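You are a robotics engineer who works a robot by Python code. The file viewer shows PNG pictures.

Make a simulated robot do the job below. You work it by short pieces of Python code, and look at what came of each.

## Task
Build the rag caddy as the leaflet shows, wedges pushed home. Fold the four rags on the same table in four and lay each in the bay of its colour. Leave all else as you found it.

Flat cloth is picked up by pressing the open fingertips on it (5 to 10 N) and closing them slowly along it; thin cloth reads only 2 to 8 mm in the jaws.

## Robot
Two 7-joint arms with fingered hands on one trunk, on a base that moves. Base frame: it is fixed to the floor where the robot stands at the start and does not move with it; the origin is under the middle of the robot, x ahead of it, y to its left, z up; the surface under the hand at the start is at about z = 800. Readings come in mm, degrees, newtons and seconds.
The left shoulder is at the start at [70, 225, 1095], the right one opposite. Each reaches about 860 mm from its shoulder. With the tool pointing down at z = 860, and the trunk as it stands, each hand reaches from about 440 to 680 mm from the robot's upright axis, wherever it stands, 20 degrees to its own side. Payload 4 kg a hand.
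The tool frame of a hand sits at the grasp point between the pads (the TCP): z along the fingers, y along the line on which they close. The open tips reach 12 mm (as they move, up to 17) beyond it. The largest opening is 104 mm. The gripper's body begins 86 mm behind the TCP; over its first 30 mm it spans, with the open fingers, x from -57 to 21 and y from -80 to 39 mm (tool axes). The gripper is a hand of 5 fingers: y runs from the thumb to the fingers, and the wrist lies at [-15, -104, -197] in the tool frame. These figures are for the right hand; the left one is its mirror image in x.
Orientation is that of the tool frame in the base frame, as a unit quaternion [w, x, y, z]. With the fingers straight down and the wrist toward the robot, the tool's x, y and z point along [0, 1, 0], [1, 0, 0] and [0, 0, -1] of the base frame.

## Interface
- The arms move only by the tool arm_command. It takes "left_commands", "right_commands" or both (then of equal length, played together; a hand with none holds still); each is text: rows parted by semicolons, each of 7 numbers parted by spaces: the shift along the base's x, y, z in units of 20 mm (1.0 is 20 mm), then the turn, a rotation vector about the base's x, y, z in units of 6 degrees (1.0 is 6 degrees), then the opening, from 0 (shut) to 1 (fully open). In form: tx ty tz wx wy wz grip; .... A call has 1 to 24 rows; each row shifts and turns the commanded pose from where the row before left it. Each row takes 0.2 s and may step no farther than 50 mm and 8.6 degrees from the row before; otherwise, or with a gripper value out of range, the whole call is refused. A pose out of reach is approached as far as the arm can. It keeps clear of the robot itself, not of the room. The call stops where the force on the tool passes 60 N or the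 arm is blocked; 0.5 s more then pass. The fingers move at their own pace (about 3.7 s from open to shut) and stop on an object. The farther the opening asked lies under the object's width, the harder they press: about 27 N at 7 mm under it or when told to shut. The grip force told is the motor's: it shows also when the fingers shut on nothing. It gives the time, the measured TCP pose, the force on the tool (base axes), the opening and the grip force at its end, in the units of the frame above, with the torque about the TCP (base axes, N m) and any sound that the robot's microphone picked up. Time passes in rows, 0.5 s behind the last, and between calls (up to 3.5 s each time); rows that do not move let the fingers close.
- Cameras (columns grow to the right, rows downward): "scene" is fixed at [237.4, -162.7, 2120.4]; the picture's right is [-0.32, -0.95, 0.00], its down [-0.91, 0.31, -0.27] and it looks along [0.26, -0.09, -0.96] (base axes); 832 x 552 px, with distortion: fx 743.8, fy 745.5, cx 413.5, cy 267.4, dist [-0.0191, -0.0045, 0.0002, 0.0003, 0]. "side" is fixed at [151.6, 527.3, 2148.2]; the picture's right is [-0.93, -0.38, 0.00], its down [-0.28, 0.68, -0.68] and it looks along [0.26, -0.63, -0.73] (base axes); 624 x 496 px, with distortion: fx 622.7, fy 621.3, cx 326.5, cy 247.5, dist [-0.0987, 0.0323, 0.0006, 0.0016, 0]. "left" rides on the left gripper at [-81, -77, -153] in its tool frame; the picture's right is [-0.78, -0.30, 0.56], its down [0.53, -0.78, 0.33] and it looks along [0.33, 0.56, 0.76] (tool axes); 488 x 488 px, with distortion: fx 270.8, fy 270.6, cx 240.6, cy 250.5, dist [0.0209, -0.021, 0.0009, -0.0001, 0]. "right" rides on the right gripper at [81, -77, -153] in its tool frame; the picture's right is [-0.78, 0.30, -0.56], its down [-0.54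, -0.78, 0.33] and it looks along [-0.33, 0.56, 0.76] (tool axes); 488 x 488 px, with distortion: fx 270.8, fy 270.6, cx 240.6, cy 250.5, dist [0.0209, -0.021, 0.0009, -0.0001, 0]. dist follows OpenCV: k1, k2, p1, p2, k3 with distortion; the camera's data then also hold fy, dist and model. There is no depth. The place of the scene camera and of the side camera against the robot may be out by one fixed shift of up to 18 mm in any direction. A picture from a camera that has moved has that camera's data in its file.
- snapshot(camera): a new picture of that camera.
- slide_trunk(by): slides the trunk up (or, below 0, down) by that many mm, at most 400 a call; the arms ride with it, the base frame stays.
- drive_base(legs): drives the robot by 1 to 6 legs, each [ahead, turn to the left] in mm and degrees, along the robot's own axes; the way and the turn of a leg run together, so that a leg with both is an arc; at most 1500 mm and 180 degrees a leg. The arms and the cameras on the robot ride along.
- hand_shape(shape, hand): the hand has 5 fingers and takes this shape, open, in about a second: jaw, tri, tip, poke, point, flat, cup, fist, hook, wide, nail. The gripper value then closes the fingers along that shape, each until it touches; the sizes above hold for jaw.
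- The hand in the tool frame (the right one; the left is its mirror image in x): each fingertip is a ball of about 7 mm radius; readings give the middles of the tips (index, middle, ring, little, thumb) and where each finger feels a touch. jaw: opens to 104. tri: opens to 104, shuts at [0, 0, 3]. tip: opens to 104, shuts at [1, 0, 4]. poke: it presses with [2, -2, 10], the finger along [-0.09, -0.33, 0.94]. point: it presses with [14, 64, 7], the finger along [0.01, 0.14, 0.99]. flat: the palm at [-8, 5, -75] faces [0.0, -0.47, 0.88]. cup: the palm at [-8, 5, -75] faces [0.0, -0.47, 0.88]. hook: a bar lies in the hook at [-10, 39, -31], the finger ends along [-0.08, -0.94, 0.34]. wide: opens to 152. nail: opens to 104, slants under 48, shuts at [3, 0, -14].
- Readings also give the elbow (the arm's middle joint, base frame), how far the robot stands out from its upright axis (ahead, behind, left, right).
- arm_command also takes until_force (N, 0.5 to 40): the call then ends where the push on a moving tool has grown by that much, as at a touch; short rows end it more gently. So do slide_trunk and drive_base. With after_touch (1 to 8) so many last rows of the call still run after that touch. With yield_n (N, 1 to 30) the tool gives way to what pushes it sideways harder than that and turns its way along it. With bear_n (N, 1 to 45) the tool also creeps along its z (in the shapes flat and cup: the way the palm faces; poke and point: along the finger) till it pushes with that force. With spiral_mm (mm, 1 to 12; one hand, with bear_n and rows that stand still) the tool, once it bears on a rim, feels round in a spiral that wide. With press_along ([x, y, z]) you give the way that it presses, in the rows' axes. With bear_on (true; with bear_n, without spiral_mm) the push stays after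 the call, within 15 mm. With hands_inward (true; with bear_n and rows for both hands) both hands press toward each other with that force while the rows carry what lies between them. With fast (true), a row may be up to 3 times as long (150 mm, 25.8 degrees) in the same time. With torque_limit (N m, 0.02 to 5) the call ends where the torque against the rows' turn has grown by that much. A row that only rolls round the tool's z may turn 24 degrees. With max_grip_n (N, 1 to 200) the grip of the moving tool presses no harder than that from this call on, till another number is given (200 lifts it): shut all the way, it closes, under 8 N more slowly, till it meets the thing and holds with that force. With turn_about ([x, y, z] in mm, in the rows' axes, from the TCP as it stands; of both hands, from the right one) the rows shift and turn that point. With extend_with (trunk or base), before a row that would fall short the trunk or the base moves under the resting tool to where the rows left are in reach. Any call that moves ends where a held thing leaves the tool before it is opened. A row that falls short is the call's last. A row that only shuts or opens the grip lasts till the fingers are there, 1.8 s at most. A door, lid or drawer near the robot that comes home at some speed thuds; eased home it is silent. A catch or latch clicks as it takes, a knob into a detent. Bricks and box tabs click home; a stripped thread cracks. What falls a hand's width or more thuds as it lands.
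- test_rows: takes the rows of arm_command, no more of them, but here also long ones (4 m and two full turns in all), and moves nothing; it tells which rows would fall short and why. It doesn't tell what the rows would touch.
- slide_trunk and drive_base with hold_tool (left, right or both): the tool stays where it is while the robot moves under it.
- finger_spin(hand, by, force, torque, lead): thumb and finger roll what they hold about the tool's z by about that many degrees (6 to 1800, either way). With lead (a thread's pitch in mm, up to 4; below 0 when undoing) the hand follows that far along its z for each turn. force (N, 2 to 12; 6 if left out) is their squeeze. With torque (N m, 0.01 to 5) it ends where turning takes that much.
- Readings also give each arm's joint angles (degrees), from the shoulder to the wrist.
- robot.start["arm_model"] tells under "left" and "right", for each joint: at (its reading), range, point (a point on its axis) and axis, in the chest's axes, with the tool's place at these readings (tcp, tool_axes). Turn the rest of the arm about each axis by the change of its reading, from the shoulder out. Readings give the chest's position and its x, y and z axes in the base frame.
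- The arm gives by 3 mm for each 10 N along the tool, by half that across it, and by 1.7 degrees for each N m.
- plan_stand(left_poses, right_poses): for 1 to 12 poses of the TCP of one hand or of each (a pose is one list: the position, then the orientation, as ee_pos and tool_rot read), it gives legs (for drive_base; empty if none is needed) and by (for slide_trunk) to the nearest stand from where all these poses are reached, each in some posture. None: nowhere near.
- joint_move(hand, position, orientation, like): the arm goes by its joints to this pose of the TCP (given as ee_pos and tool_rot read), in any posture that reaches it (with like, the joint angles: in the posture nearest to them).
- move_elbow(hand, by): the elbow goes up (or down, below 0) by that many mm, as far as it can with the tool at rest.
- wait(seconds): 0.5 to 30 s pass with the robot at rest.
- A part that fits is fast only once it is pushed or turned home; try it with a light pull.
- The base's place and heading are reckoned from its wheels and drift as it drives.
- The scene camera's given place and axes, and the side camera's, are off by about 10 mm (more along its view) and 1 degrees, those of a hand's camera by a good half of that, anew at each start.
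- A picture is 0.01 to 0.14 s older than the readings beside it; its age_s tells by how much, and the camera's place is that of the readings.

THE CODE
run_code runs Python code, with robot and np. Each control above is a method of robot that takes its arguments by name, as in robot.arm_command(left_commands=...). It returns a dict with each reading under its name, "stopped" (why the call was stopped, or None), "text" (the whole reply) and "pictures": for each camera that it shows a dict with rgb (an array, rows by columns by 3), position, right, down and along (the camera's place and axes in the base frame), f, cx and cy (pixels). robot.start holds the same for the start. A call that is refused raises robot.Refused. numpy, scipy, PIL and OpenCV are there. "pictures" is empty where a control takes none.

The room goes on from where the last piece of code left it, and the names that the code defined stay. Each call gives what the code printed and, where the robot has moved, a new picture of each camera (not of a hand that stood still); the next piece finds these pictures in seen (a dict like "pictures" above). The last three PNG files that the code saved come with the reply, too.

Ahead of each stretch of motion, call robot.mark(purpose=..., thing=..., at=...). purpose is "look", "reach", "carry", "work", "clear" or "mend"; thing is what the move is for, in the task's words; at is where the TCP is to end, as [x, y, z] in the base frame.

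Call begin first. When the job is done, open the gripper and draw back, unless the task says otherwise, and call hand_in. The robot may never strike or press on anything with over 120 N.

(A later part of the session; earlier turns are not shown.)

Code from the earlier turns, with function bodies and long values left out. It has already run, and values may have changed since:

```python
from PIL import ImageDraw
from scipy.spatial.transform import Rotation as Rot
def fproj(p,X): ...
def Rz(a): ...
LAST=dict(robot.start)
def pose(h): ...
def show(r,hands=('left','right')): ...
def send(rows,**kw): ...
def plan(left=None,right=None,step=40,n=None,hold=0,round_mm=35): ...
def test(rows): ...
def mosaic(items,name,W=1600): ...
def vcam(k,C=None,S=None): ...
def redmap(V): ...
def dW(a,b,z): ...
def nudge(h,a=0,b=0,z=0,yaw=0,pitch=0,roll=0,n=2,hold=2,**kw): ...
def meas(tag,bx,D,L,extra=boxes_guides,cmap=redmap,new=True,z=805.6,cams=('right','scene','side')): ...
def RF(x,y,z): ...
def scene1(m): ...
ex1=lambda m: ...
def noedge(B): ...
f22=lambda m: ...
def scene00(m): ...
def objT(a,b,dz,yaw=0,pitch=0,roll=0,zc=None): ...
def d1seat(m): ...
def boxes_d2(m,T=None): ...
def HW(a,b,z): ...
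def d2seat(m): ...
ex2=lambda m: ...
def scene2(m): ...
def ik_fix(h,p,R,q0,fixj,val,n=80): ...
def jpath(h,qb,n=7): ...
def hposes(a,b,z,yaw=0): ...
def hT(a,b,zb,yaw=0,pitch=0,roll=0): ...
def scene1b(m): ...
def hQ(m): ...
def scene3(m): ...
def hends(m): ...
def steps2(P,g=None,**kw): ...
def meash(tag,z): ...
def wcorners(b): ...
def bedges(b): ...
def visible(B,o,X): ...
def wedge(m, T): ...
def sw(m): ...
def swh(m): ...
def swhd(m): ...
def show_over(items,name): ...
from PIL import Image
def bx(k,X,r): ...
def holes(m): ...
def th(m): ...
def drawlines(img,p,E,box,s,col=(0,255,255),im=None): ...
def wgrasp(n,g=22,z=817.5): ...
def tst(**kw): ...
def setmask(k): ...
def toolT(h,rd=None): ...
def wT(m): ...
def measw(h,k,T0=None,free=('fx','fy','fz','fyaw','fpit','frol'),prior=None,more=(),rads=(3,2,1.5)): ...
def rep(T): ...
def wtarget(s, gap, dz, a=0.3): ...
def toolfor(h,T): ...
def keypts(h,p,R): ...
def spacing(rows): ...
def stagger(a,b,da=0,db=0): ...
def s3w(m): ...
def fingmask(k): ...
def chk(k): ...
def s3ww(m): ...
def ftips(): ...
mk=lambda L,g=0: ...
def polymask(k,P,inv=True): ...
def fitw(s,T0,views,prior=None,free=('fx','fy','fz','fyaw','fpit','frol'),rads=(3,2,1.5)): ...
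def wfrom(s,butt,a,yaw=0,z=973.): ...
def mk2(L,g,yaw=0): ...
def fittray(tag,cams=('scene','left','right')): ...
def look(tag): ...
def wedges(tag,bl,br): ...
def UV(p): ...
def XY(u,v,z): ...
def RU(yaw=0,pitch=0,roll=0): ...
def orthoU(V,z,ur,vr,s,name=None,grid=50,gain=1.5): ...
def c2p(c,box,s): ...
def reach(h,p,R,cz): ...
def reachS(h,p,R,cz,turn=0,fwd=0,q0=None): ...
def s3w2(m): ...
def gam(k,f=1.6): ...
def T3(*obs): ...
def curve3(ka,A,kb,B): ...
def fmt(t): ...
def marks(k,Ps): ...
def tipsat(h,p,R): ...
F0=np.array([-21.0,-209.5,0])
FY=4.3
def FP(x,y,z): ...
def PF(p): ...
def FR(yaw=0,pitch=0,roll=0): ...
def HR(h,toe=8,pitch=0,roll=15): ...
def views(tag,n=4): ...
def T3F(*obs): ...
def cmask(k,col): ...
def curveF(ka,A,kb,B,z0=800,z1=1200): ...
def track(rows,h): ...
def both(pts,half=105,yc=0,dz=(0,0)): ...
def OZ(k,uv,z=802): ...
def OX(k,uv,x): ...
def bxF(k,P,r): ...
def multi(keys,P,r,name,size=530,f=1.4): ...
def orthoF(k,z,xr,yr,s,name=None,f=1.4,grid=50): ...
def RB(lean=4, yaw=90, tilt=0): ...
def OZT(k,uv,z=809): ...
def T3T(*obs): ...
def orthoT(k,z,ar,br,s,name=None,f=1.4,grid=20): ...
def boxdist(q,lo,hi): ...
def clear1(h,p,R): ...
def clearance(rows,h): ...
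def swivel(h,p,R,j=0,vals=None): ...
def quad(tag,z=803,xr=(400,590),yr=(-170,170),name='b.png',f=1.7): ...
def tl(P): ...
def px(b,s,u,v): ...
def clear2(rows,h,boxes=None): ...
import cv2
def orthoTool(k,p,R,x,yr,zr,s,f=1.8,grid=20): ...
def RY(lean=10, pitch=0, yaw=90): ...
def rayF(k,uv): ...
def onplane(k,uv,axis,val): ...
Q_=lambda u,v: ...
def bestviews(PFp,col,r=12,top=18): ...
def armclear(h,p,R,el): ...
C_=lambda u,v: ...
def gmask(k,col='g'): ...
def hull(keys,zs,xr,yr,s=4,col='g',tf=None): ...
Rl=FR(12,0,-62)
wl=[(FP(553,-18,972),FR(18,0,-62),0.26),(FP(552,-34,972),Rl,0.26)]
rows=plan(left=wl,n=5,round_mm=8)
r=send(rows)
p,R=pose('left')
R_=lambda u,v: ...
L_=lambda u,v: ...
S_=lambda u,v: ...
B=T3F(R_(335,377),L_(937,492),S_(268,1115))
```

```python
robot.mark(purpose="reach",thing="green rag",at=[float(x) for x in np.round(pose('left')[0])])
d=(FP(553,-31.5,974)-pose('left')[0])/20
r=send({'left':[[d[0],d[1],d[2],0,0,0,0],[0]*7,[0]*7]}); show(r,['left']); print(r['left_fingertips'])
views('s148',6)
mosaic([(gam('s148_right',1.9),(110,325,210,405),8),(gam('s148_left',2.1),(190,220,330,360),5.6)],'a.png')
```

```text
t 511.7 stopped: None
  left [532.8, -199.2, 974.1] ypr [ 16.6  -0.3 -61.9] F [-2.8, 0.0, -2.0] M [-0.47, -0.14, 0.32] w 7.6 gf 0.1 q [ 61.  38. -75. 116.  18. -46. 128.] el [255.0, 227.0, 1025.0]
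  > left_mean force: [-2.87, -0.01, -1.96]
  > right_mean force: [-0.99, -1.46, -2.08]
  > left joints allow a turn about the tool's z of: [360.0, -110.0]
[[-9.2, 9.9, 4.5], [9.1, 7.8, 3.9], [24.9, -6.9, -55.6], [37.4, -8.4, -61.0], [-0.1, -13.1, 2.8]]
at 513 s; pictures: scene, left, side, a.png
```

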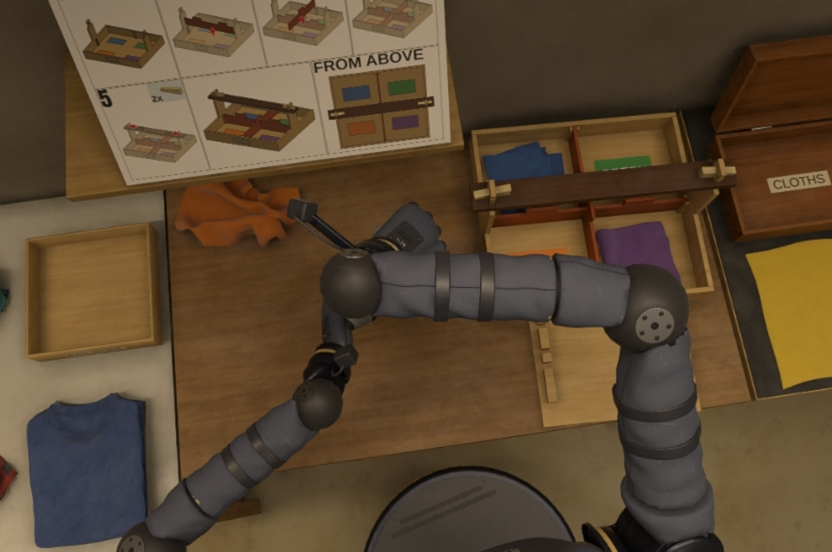

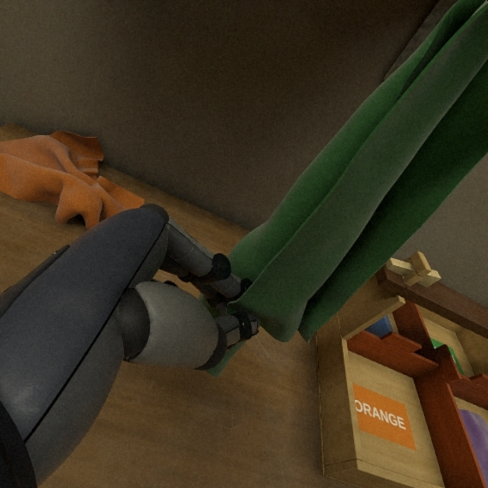

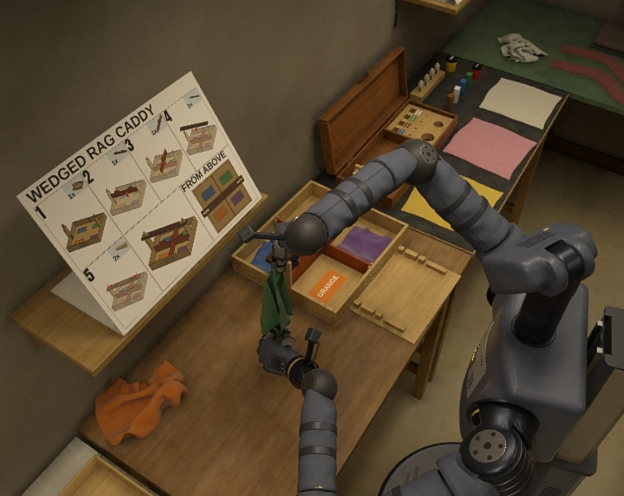

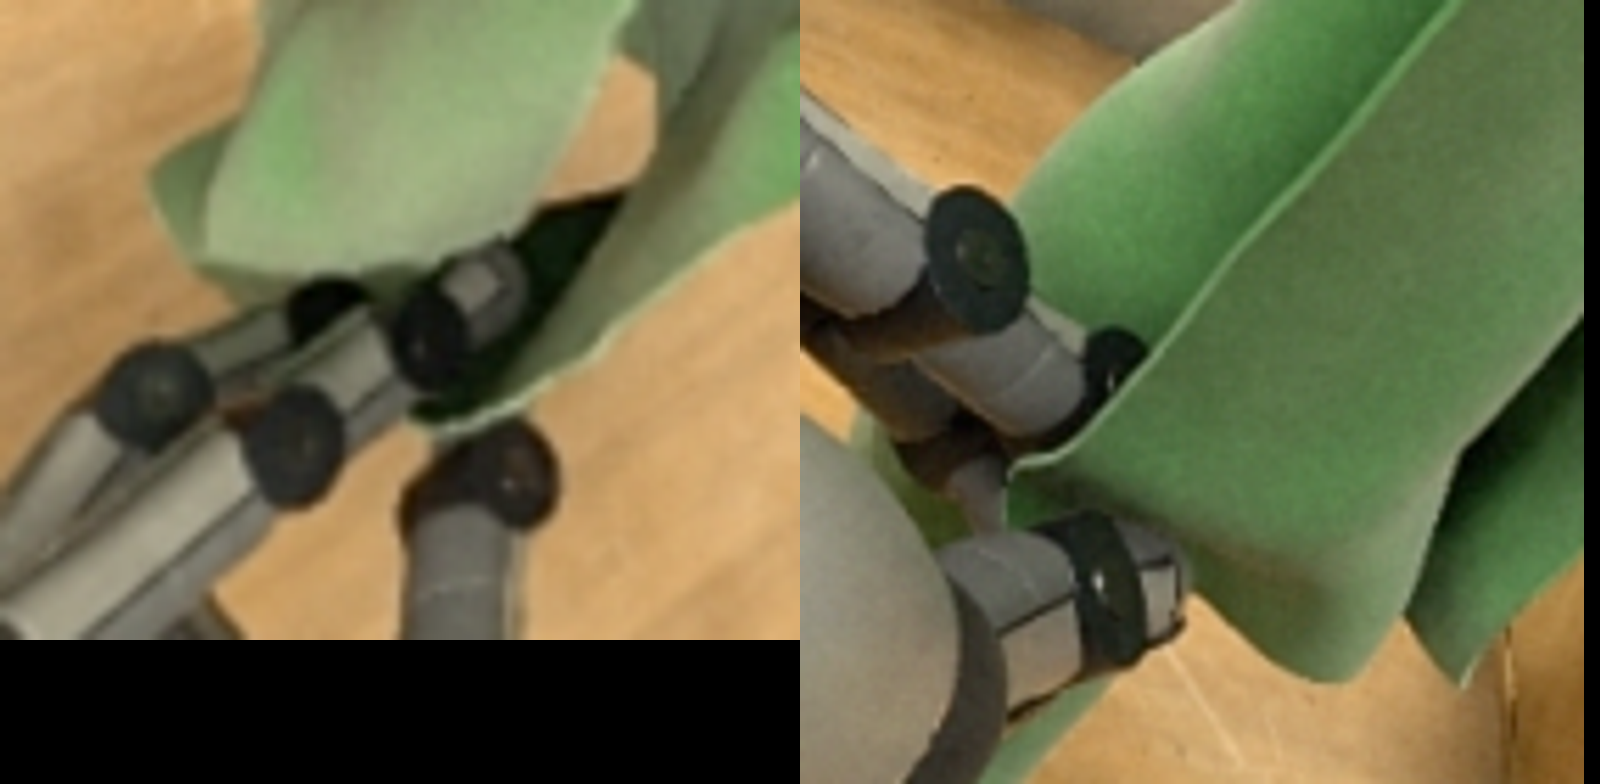

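```python
pl,Rl0=pose('left'); pr,Rr0=pose('right')
m0=(PF(pl)+PF(pr))/2; m1=np.array([605,10,1078.])
def slerp(A,B,f): return Rot.from_rotvec(Rot.from_matrix(B@A.T).as_rotvec()*f).as_matrix()@A
wl=[];wr=[]
for f in (0.25,0.5,0.75,1):
    m=m0+(m1-m0)*f; an=np.radians(8+82*f); d=np.array([0,np.sin(an),-np.cos(an)])*99.5
    wl.append((FP(*(m+d)),slerp(Rl0,HR('left'),f),0)); wr.append((FP(*(m-d)),slerp(Rr0,HR('right'),f),0))
rows=plan(left=wl,right=wr,step=34,round_mm=10)
print(len(rows['left']),test(rows)[:60],spacing(rows),min(clear2(rows,'right')),min(clear2(rows,'left')))
print(np.round(np.linalg.norm(track(rows,'left')-track(rows,'right'),axis=1)))
```

```text
14 every row is in reach
left fingertips at the last pose, as n [159, 164, 170, 177, 184, 177, 169, 158, 151, 148, 142, 140, 142, 143] (24, 12, 11) (88, 12, 11)
[201. 198. 198. 198. 196. 197. 198. 196. 196. 199. 196. 196. 197. 199.]
at 513 s; pictures: scene, side
```

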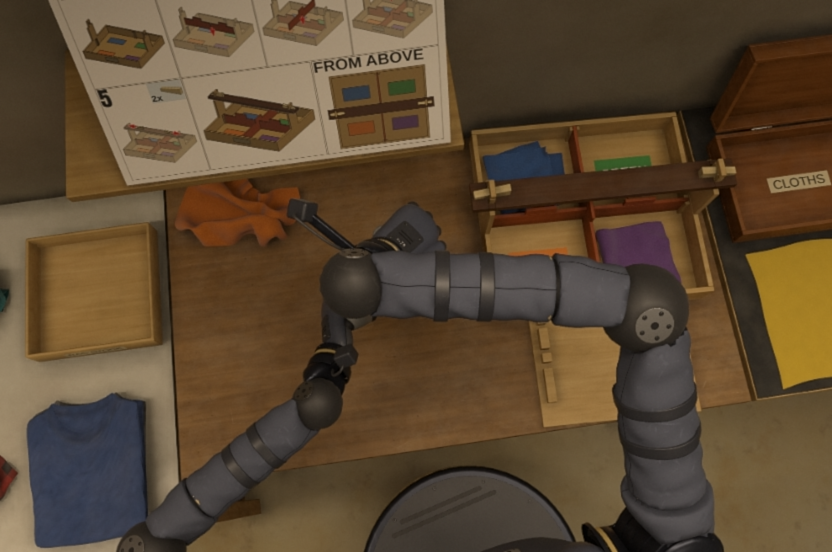

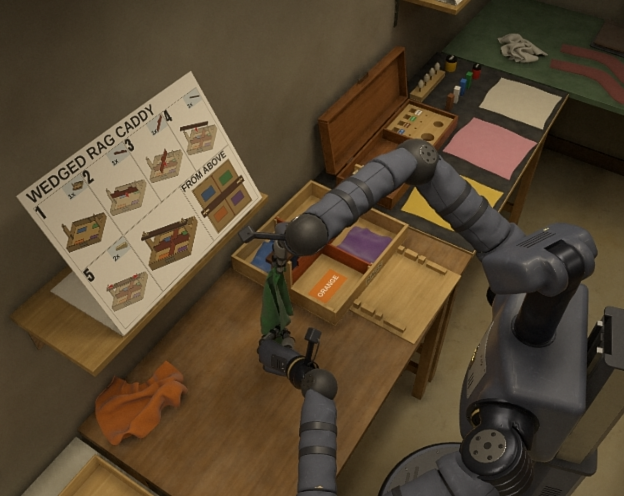

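```python
robot.mark(purpose="work",thing="green rag",at=[float(x) for x in np.round(wr[-1][0])])
r=send(rows); show(r)
views('s149',2); views('s149',8)
multi(['s149_right','s149_left','s149_side','s149_scene'],(605,10,970),190,'a.png',size=800,f=1.7)
```

```text
t 516.8 stopped: None
  left [574.6, -54.7, 1078.1] ypr [ -4.    0.2 -15.1] F [-2.5, -1.6, -1.7] M [-0.1, -0.25, 0.28] w 0.0 gf 27.2 q [103.  41. -88.  96.  82. -65.  55.] el [268.0, 242.0, 1209.0]
  right [589.5, -253.5, 1078.4] ypr [12.2  0.  15.2] F [-1.2, -1.6, 0.3] M [0.14, 0.03, -0.05] w 0.0 gf 12.1 q [111.  39. -99.  95.  85. -59.  58.] el [331.0, -599.0, 1243.0]
  > left joints allow a turn about the tool's z of: [120.0, -130.0]
  > right joints allow a turn about the tool's z of: [120.0, -120.0]
s149_right (-51, 109, 301, 462) 2.27
s149_left (186, 113, 537, 464) 2.28
s149_side (169, 257, 334, 422) 4.85
s149_scene (230, 152, 463, 385) 3.43
at 518 s; pictures: scene, right, left, side, a.png
```

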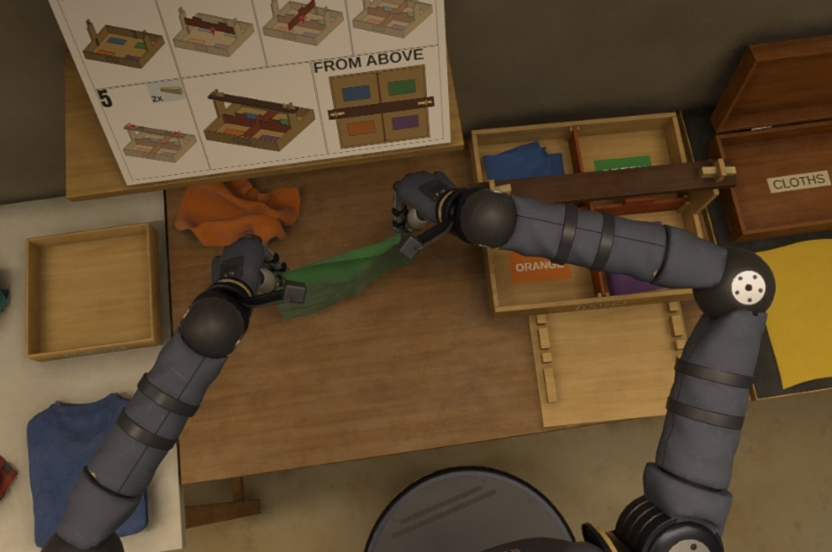

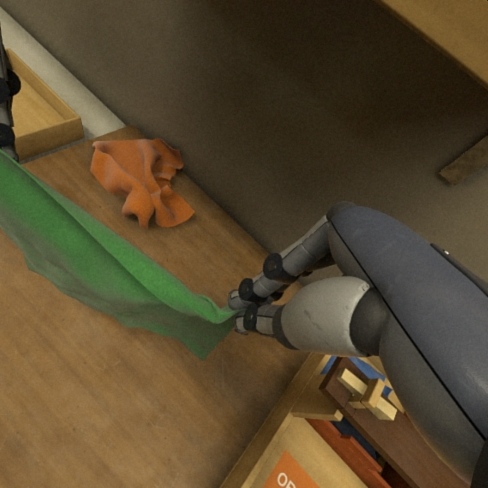

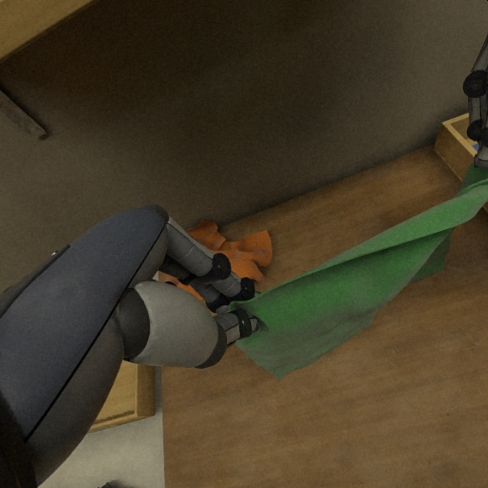

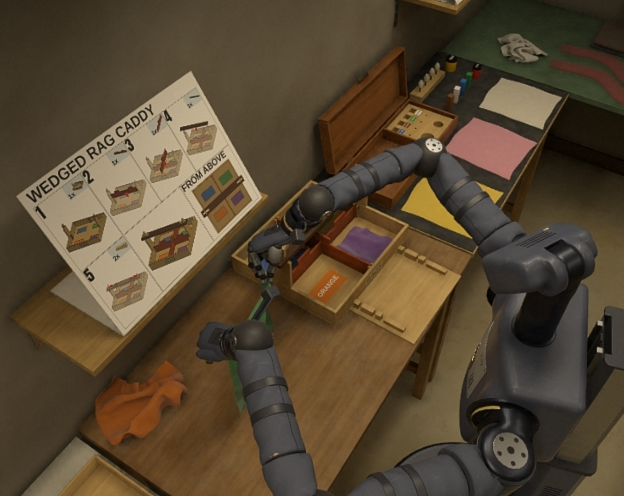

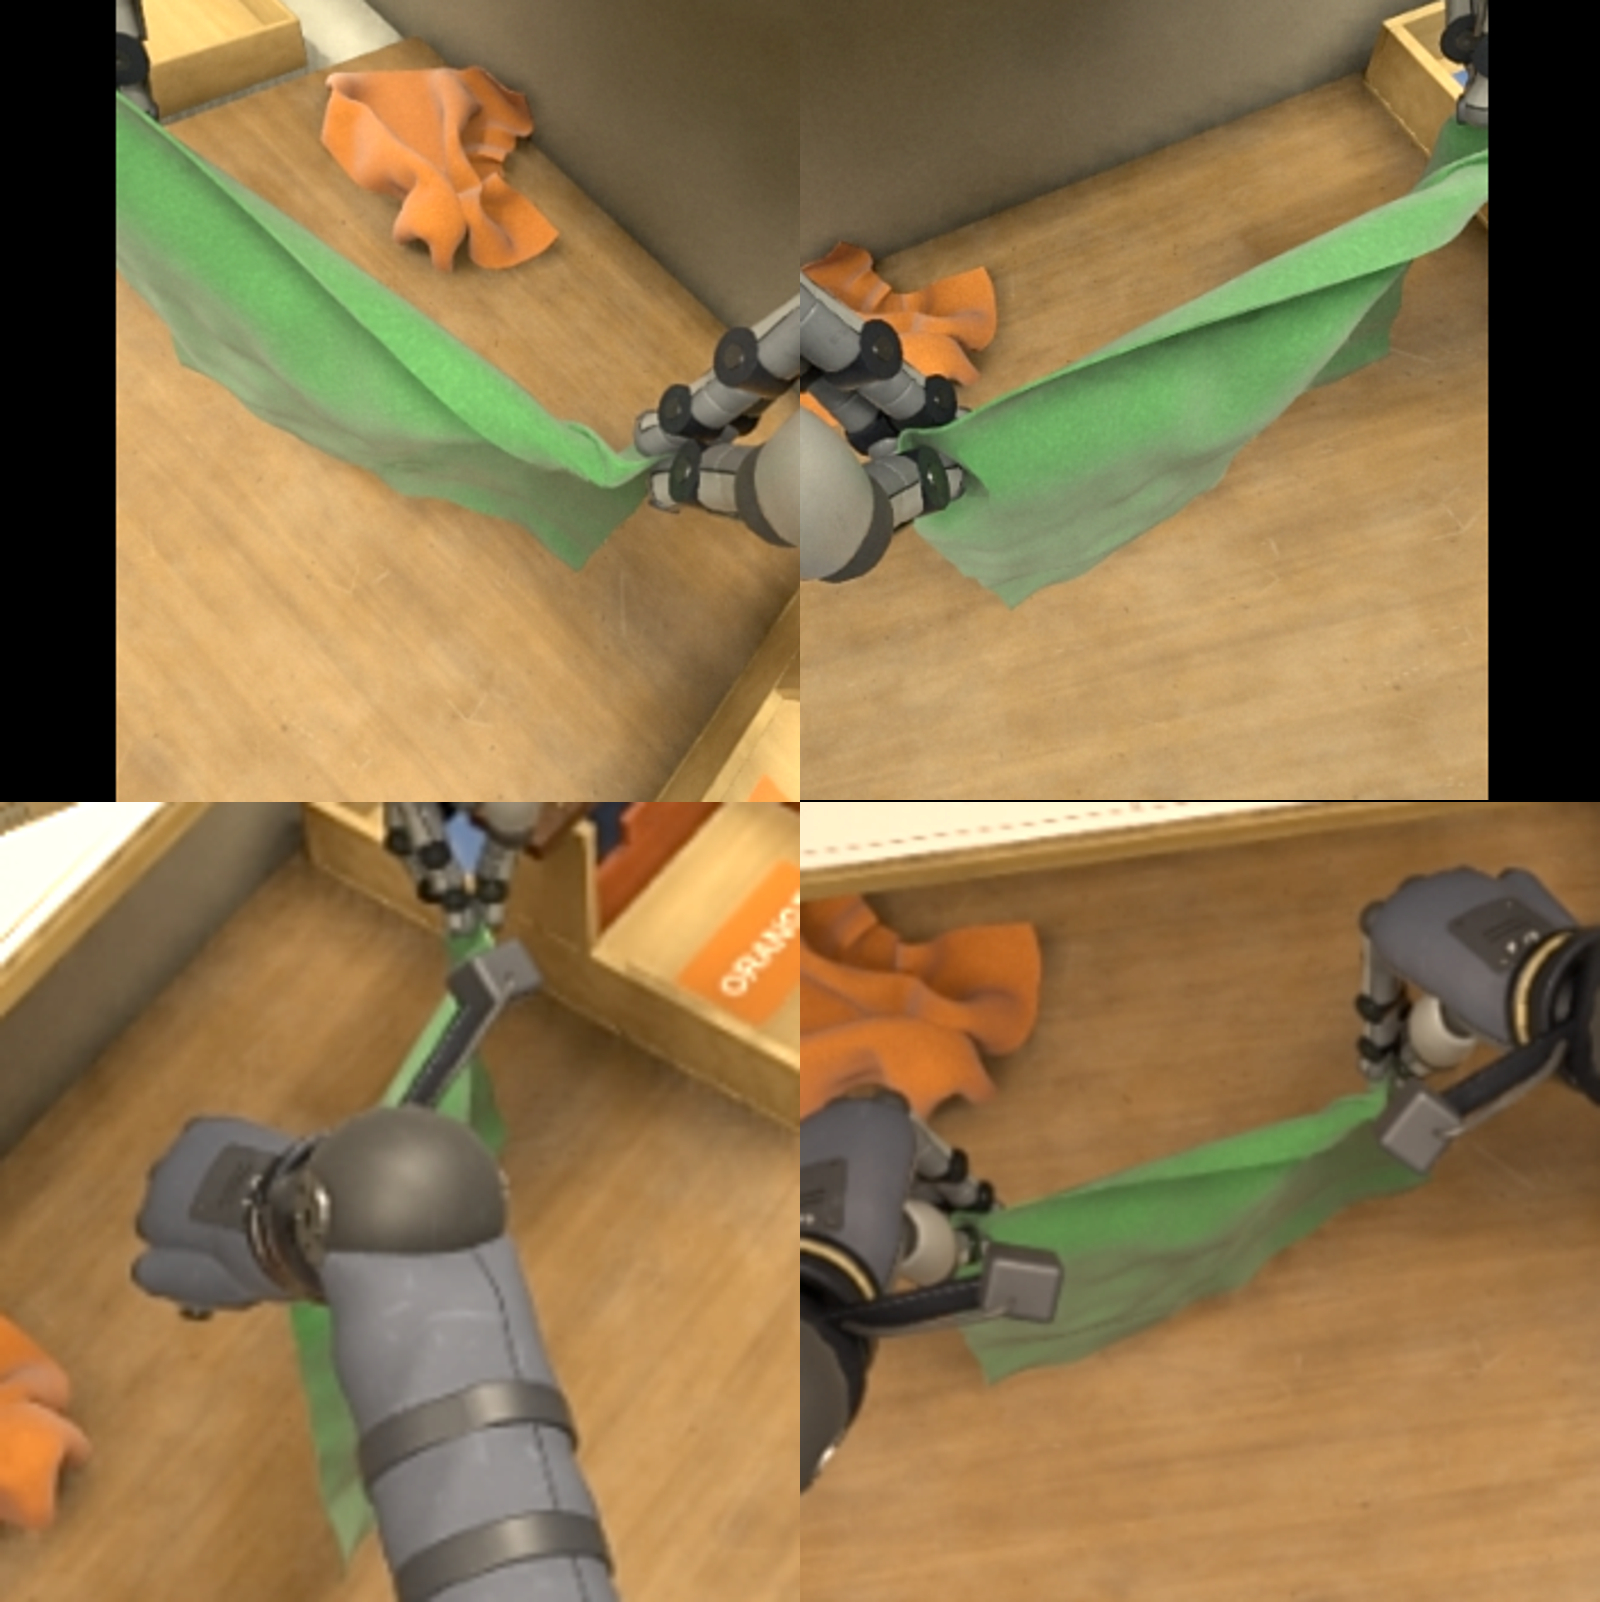

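```python
R_=lambda u,v:('s149_right',px((-51,109),2.27,u,v)); L_=lambda u,v:('s149_left',px((186,113),2.28,u-800,v)); S_=lambda u,v:('s149_side',px((169,257),4.85,u,v-802)); C_=lambda u,v:('s149_scene',px((230,152),3.43,u-800,v-802))
print('LB',T3F(L_(1012,607),C_(990,1382),S_(345,1567),R_(183,365)))
print('RB',T3F(R_(582,570),L_(1388,355)))
print('hem edge',T3F(R_(603,487),L_(1452,240)),'fold',T3F(R_(575,422),L_(1440,170)))
mosaic([(gam('s149_right',1.9),(160,270,280,370),6.6),(gam('s149_left',2.0),(400,150,488,250),7)],'a.png')
```

```text
LB (array([592.6, 141. , 863.6]), [1.3, 0.6, 0.4, 0.6])
RB (array([ 602.3, -105.8,  879.4]), [1.3, 1.3])
hem edge (array([ 596.8,  -78.3, 1024.1]), [3.9, 3.9]) fold (array([ 596.6,  -57.2, 1073. ]), [0.1, 0.1])
at 518 s; pictures: a.png
```

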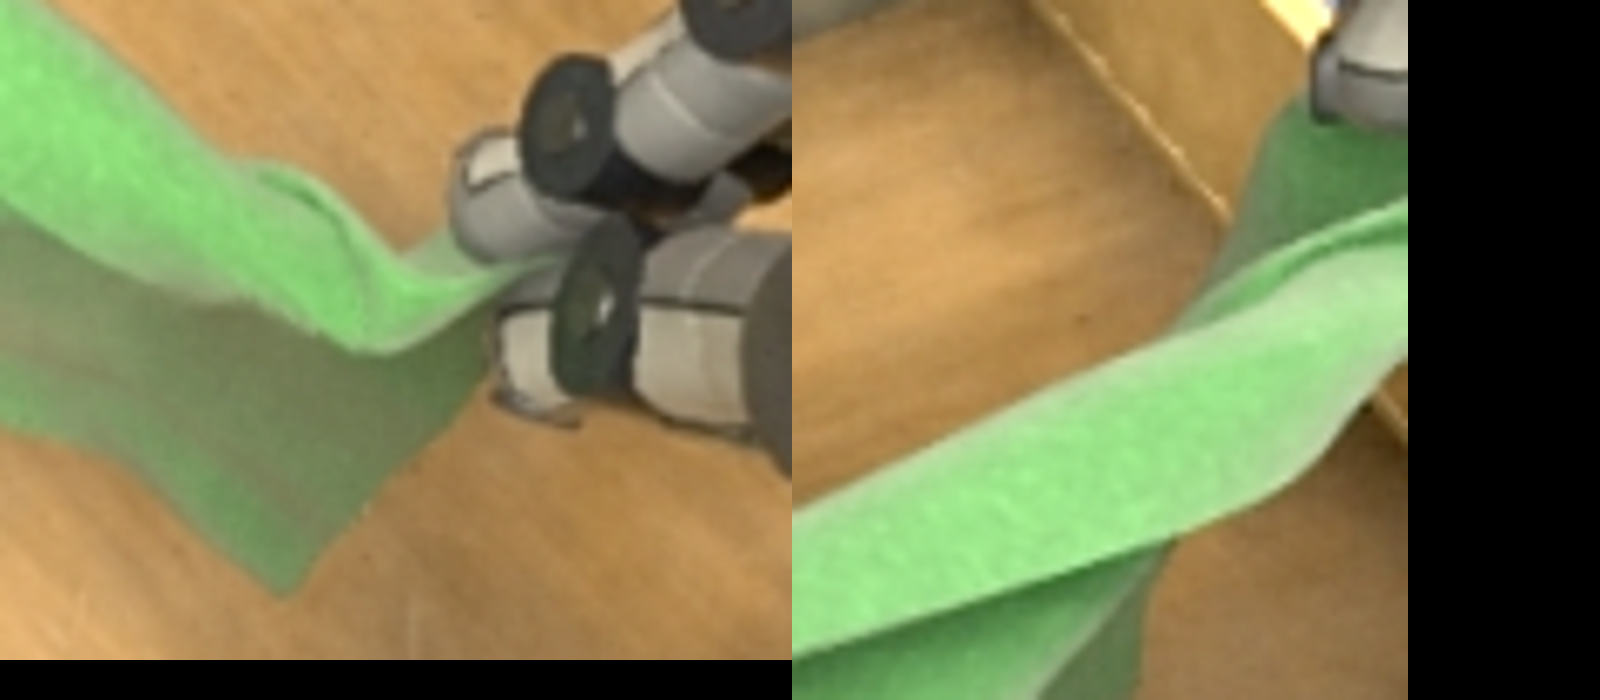

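```python
views('s149',16)
def orthoX(k,x,yr,zr,s,f=1.9,grid=20):
    c=vcam(k); ys=np.arange(yr[1],yr[0],-1/s); zs=np.arange(zr[1],zr[0],-1/s); Y,Z=np.meshgrid(ys,zs)
    P=np.c_[np.full(Y.size,x),Y.ravel(),Z.ravel()]@Rz(FY).T+F0; uv=fproj(c,P).astype(np.float32)
    im=cv2.remap(gam(k,f),uv[:,0].reshape(Y.shape),uv[:,1].reshape(Y.shape),cv2.INTER_CUBIC); I=Image.fromarray(im); d=ImageDraw.Draw(I,'RGBA')
    for z in range(int(np.ceil(zr[0]/grid))*grid,zr[1],grid): d.line([(0,(zr[1]-z)*s),(I.width,(zr[1]-z)*s)],fill=(0,255,255,50)); d.text((2,(zr[1]-z)*s+1),str(z),fill=(255,255,0))
    for y in range(int(np.ceil(yr[0]/grid))*grid,yr[1],grid): d.line([((yr[1]-y)*s,0),((yr[1]-y)*s,I.height)],fill=(0,255,255,50)); d.text(((yr[1]-y)*s+2,2),str(y),fill=(255,255,0))
    return np.array(I)
mosaic([(gam('s149_right',2.0),(0,190,240,370),3.3),(gam('s149_left',2.0),(220,210,460,390),3.3),(gam('s144_side',2.0),(260,320,320,372),13),(gam('s149_side',2.0),(215,350,265,420),9)],'a.png')
```

```text
at 518 s; pictures: a.png
```

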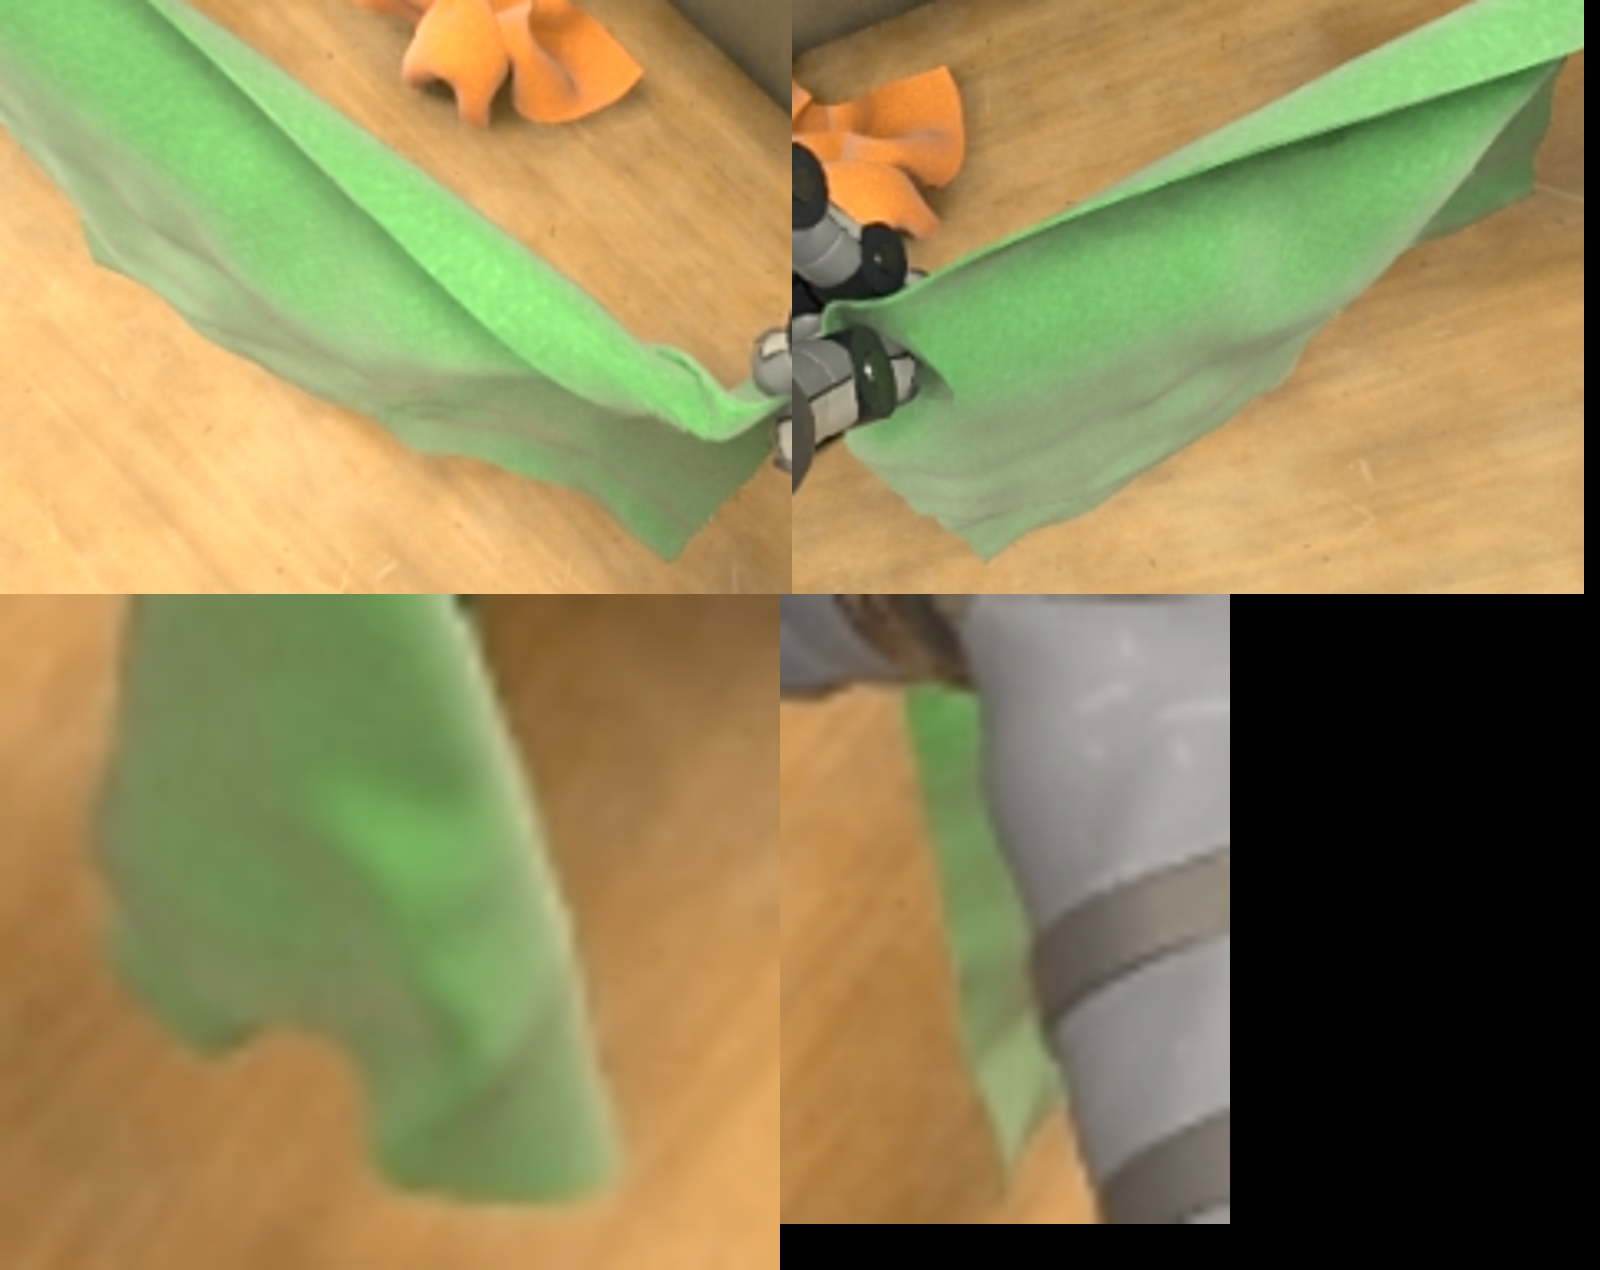

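```python
z0=1047
wl,wr=both([(603,z0,0),(585,z0-33,0),(538,z0-60,0),(445,z0-145,0)],half=102,yc=10,dz=(0,-15))
rows=plan(left=wl,right=wr,step=26,round_mm=30)
t=test(rows); print(len(rows['left']),t[:60],min(spacing(rows)),min(clear2(rows,'right')))
robot.mark(purpose="work",thing="green rag",at=[float(x) for x in np.round(wr[-1][0])])
if t.startswith('every'):
    r=send(rows); show(r)
    views('s150',2); views('s150',6)
    quad('s150',z=802,xr=(410,630),yr=(-160,190))
```

```text
12 every row is in reach
left fingertips at the last pose, as n 146 (51, 13, 11)
t 520.5 stopped: None
  left [413.9, -65.1, 902.1] ypr [ -3.4  -0.1 -15.1] F [-1.3, -1.5, -0.3] M [0.03, -0.01, 0.25] w 0.0 gf 27.1 q [ 85.  56. -99. 133.  44. -61.  88.] el [211.0, 297.0, 1133.0]
  right [429.1, -267.8, 887.4] ypr [12.1  0.3 14.7] F [-1.0, -1.8, -0.6] M [0.28, -0.02, 0.06] w 0.0 gf 11.9 q [  93.   50. -110.  132.   41.  -58.   96.] el [308.0, -651.0, 1156.0]
  > left joints allow a turn about the tool's z of: [40.0, -100.0]
  > right joints allow a turn about the tool's z of: [100.0, -40.0]
at 521 s; pictures: scene, right, left, side, b.png
```

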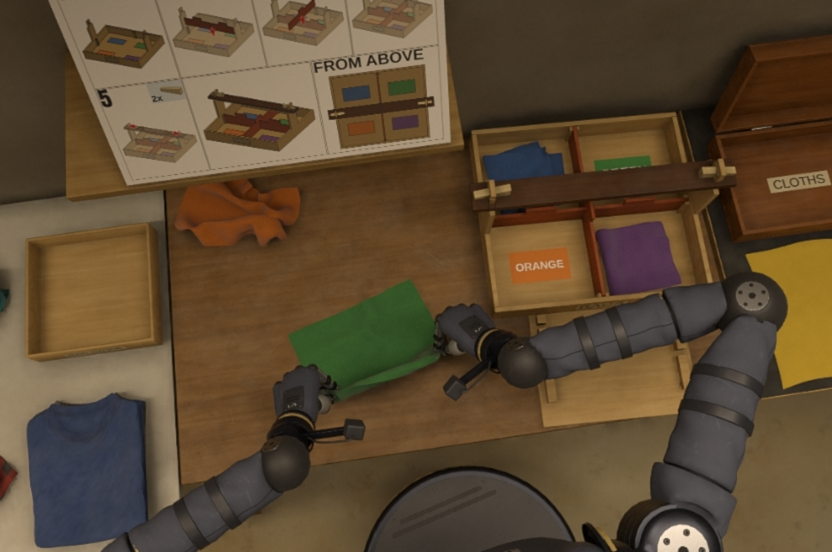

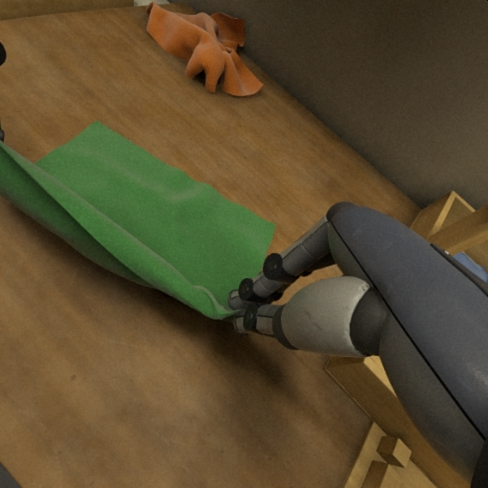

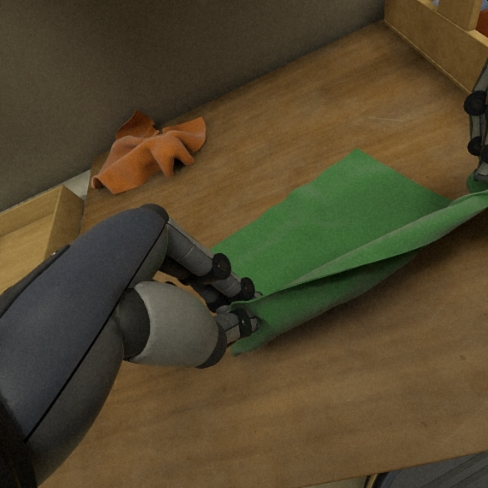

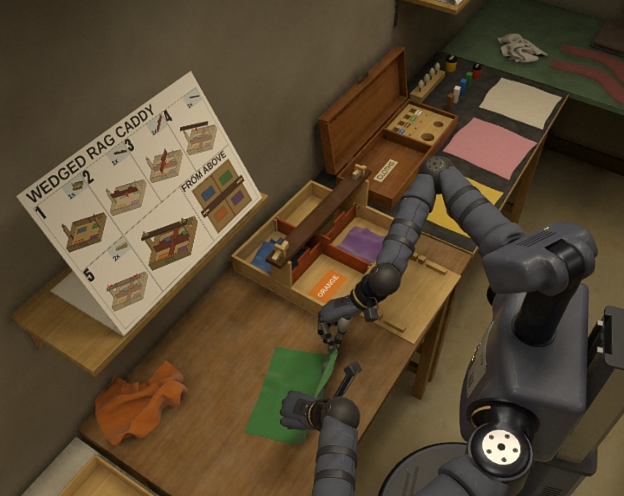

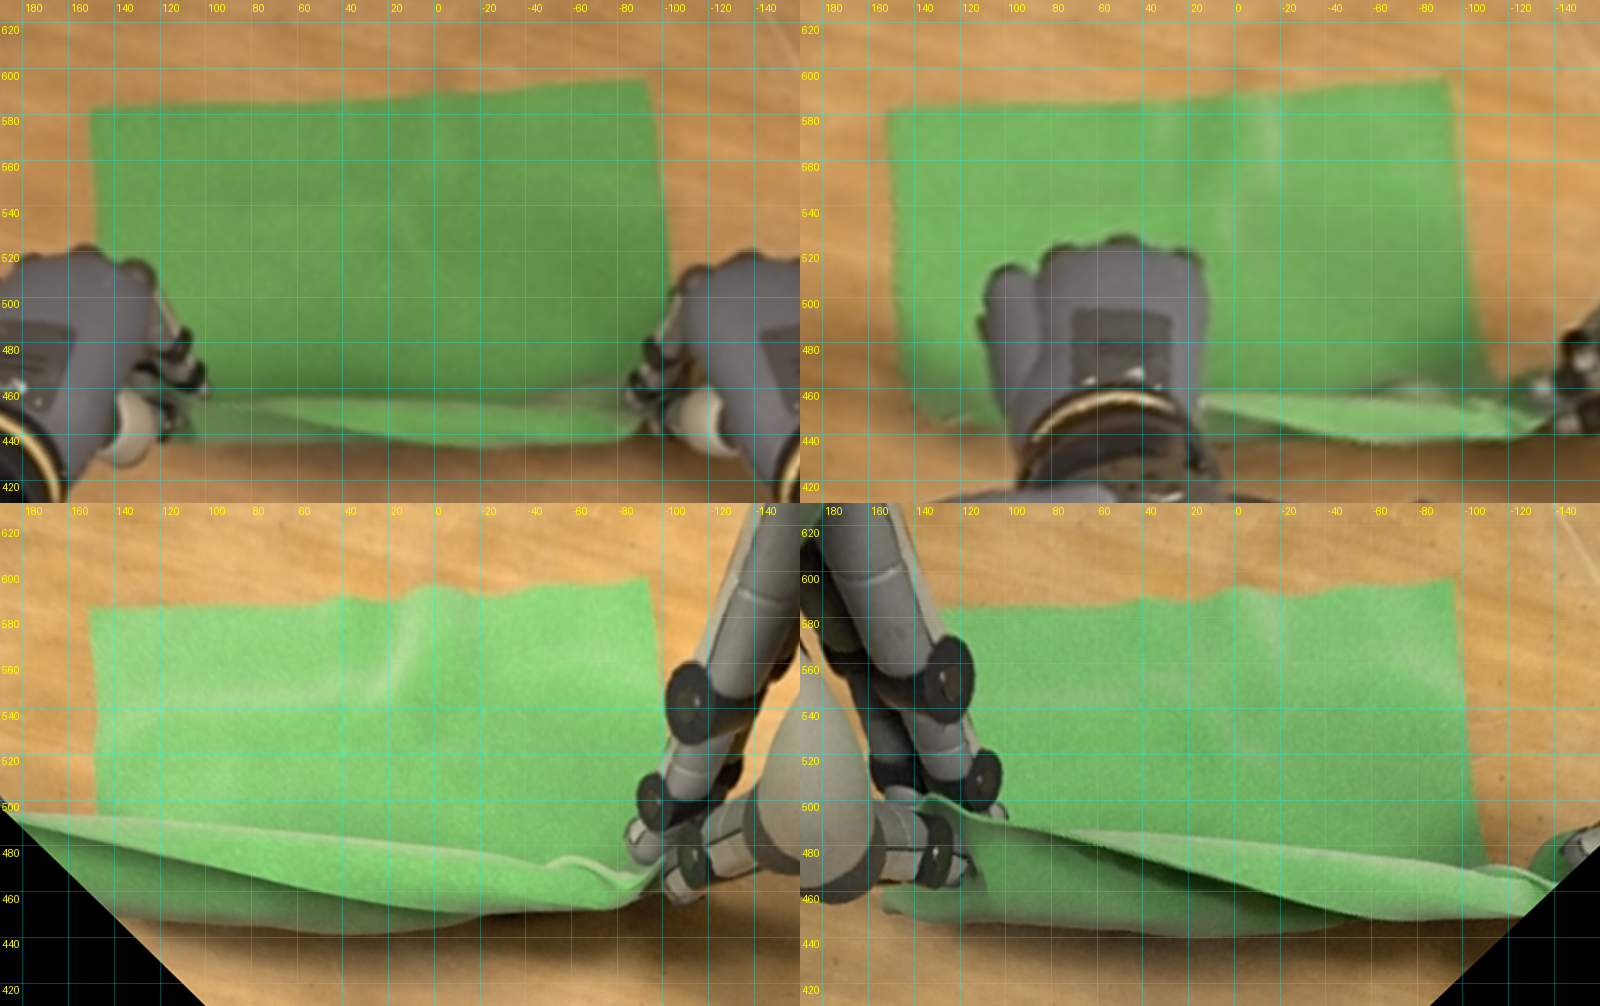

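```python
wl=[(FP(490,118,880),HR('left',8,8,15),0),(FP(530,124,845),HR('left',8,18,15),0),(FP(545,126,826),HR('left',8,20,15),0)]
wr=[(FP(492,-88,868),HR('right',8,-3,15),0),(FP(529,-83,840),HR('right',8,-6,13),0),(FP(542,-81,824),HR('right',8,-8,12),0)]
rows=plan(left=wl,right=wr,step=20,round_mm=24)
t=test(rows); print(len(rows['left']),t[:60],min(spacing(rows)),min(clear2(rows,'right')))
if t.startswith('every'):
    r=send(rows); show(r)
    views('s151',2); views('s151',6)
    quad('s151',z=804,xr=(430,630),yr=(-160,190))
    Image.fromarray(np.hstack([gam('s151_left',1.6),gam('s151_right',1.6)])).resize((1600,800),Image.LANCZOS).save('c.png')
```

```text
8 every row is in reach
left fingertips at the last pose, as n 148 (68, 16, 6)
t 522.6 stopped: None
  left [513.7, -43.5, 825.5] ypr [ -4.   20.2 -14.9] F [-3.1, -1.4, -0.5] M [0.02, -0.22, 0.31] w 0.0 gf 27.5 q [  83.   40. -101.   93.   79.  -54.   55.] el [276.0, 239.0, 1118.0]
  right [526.0, -250.2, 823.2] ypr [12.6 -8.3 11.9] F [-4.3, -0.6, 0.0] M [0.04, -0.29, -0.14] w 0.0 gf 11.7 q [  83.   41. -111.  112.   24.  -49.   98.] el [337.0, -611.0, 1114.0]
  > left joints allow a turn about the tool's z of: [120.0, -130.0]
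  > right joints allow a turn about the tool's z of: [120.0, -360.0]
at 523 s; pictures: scene, right, left, side, b.png, c.png
```

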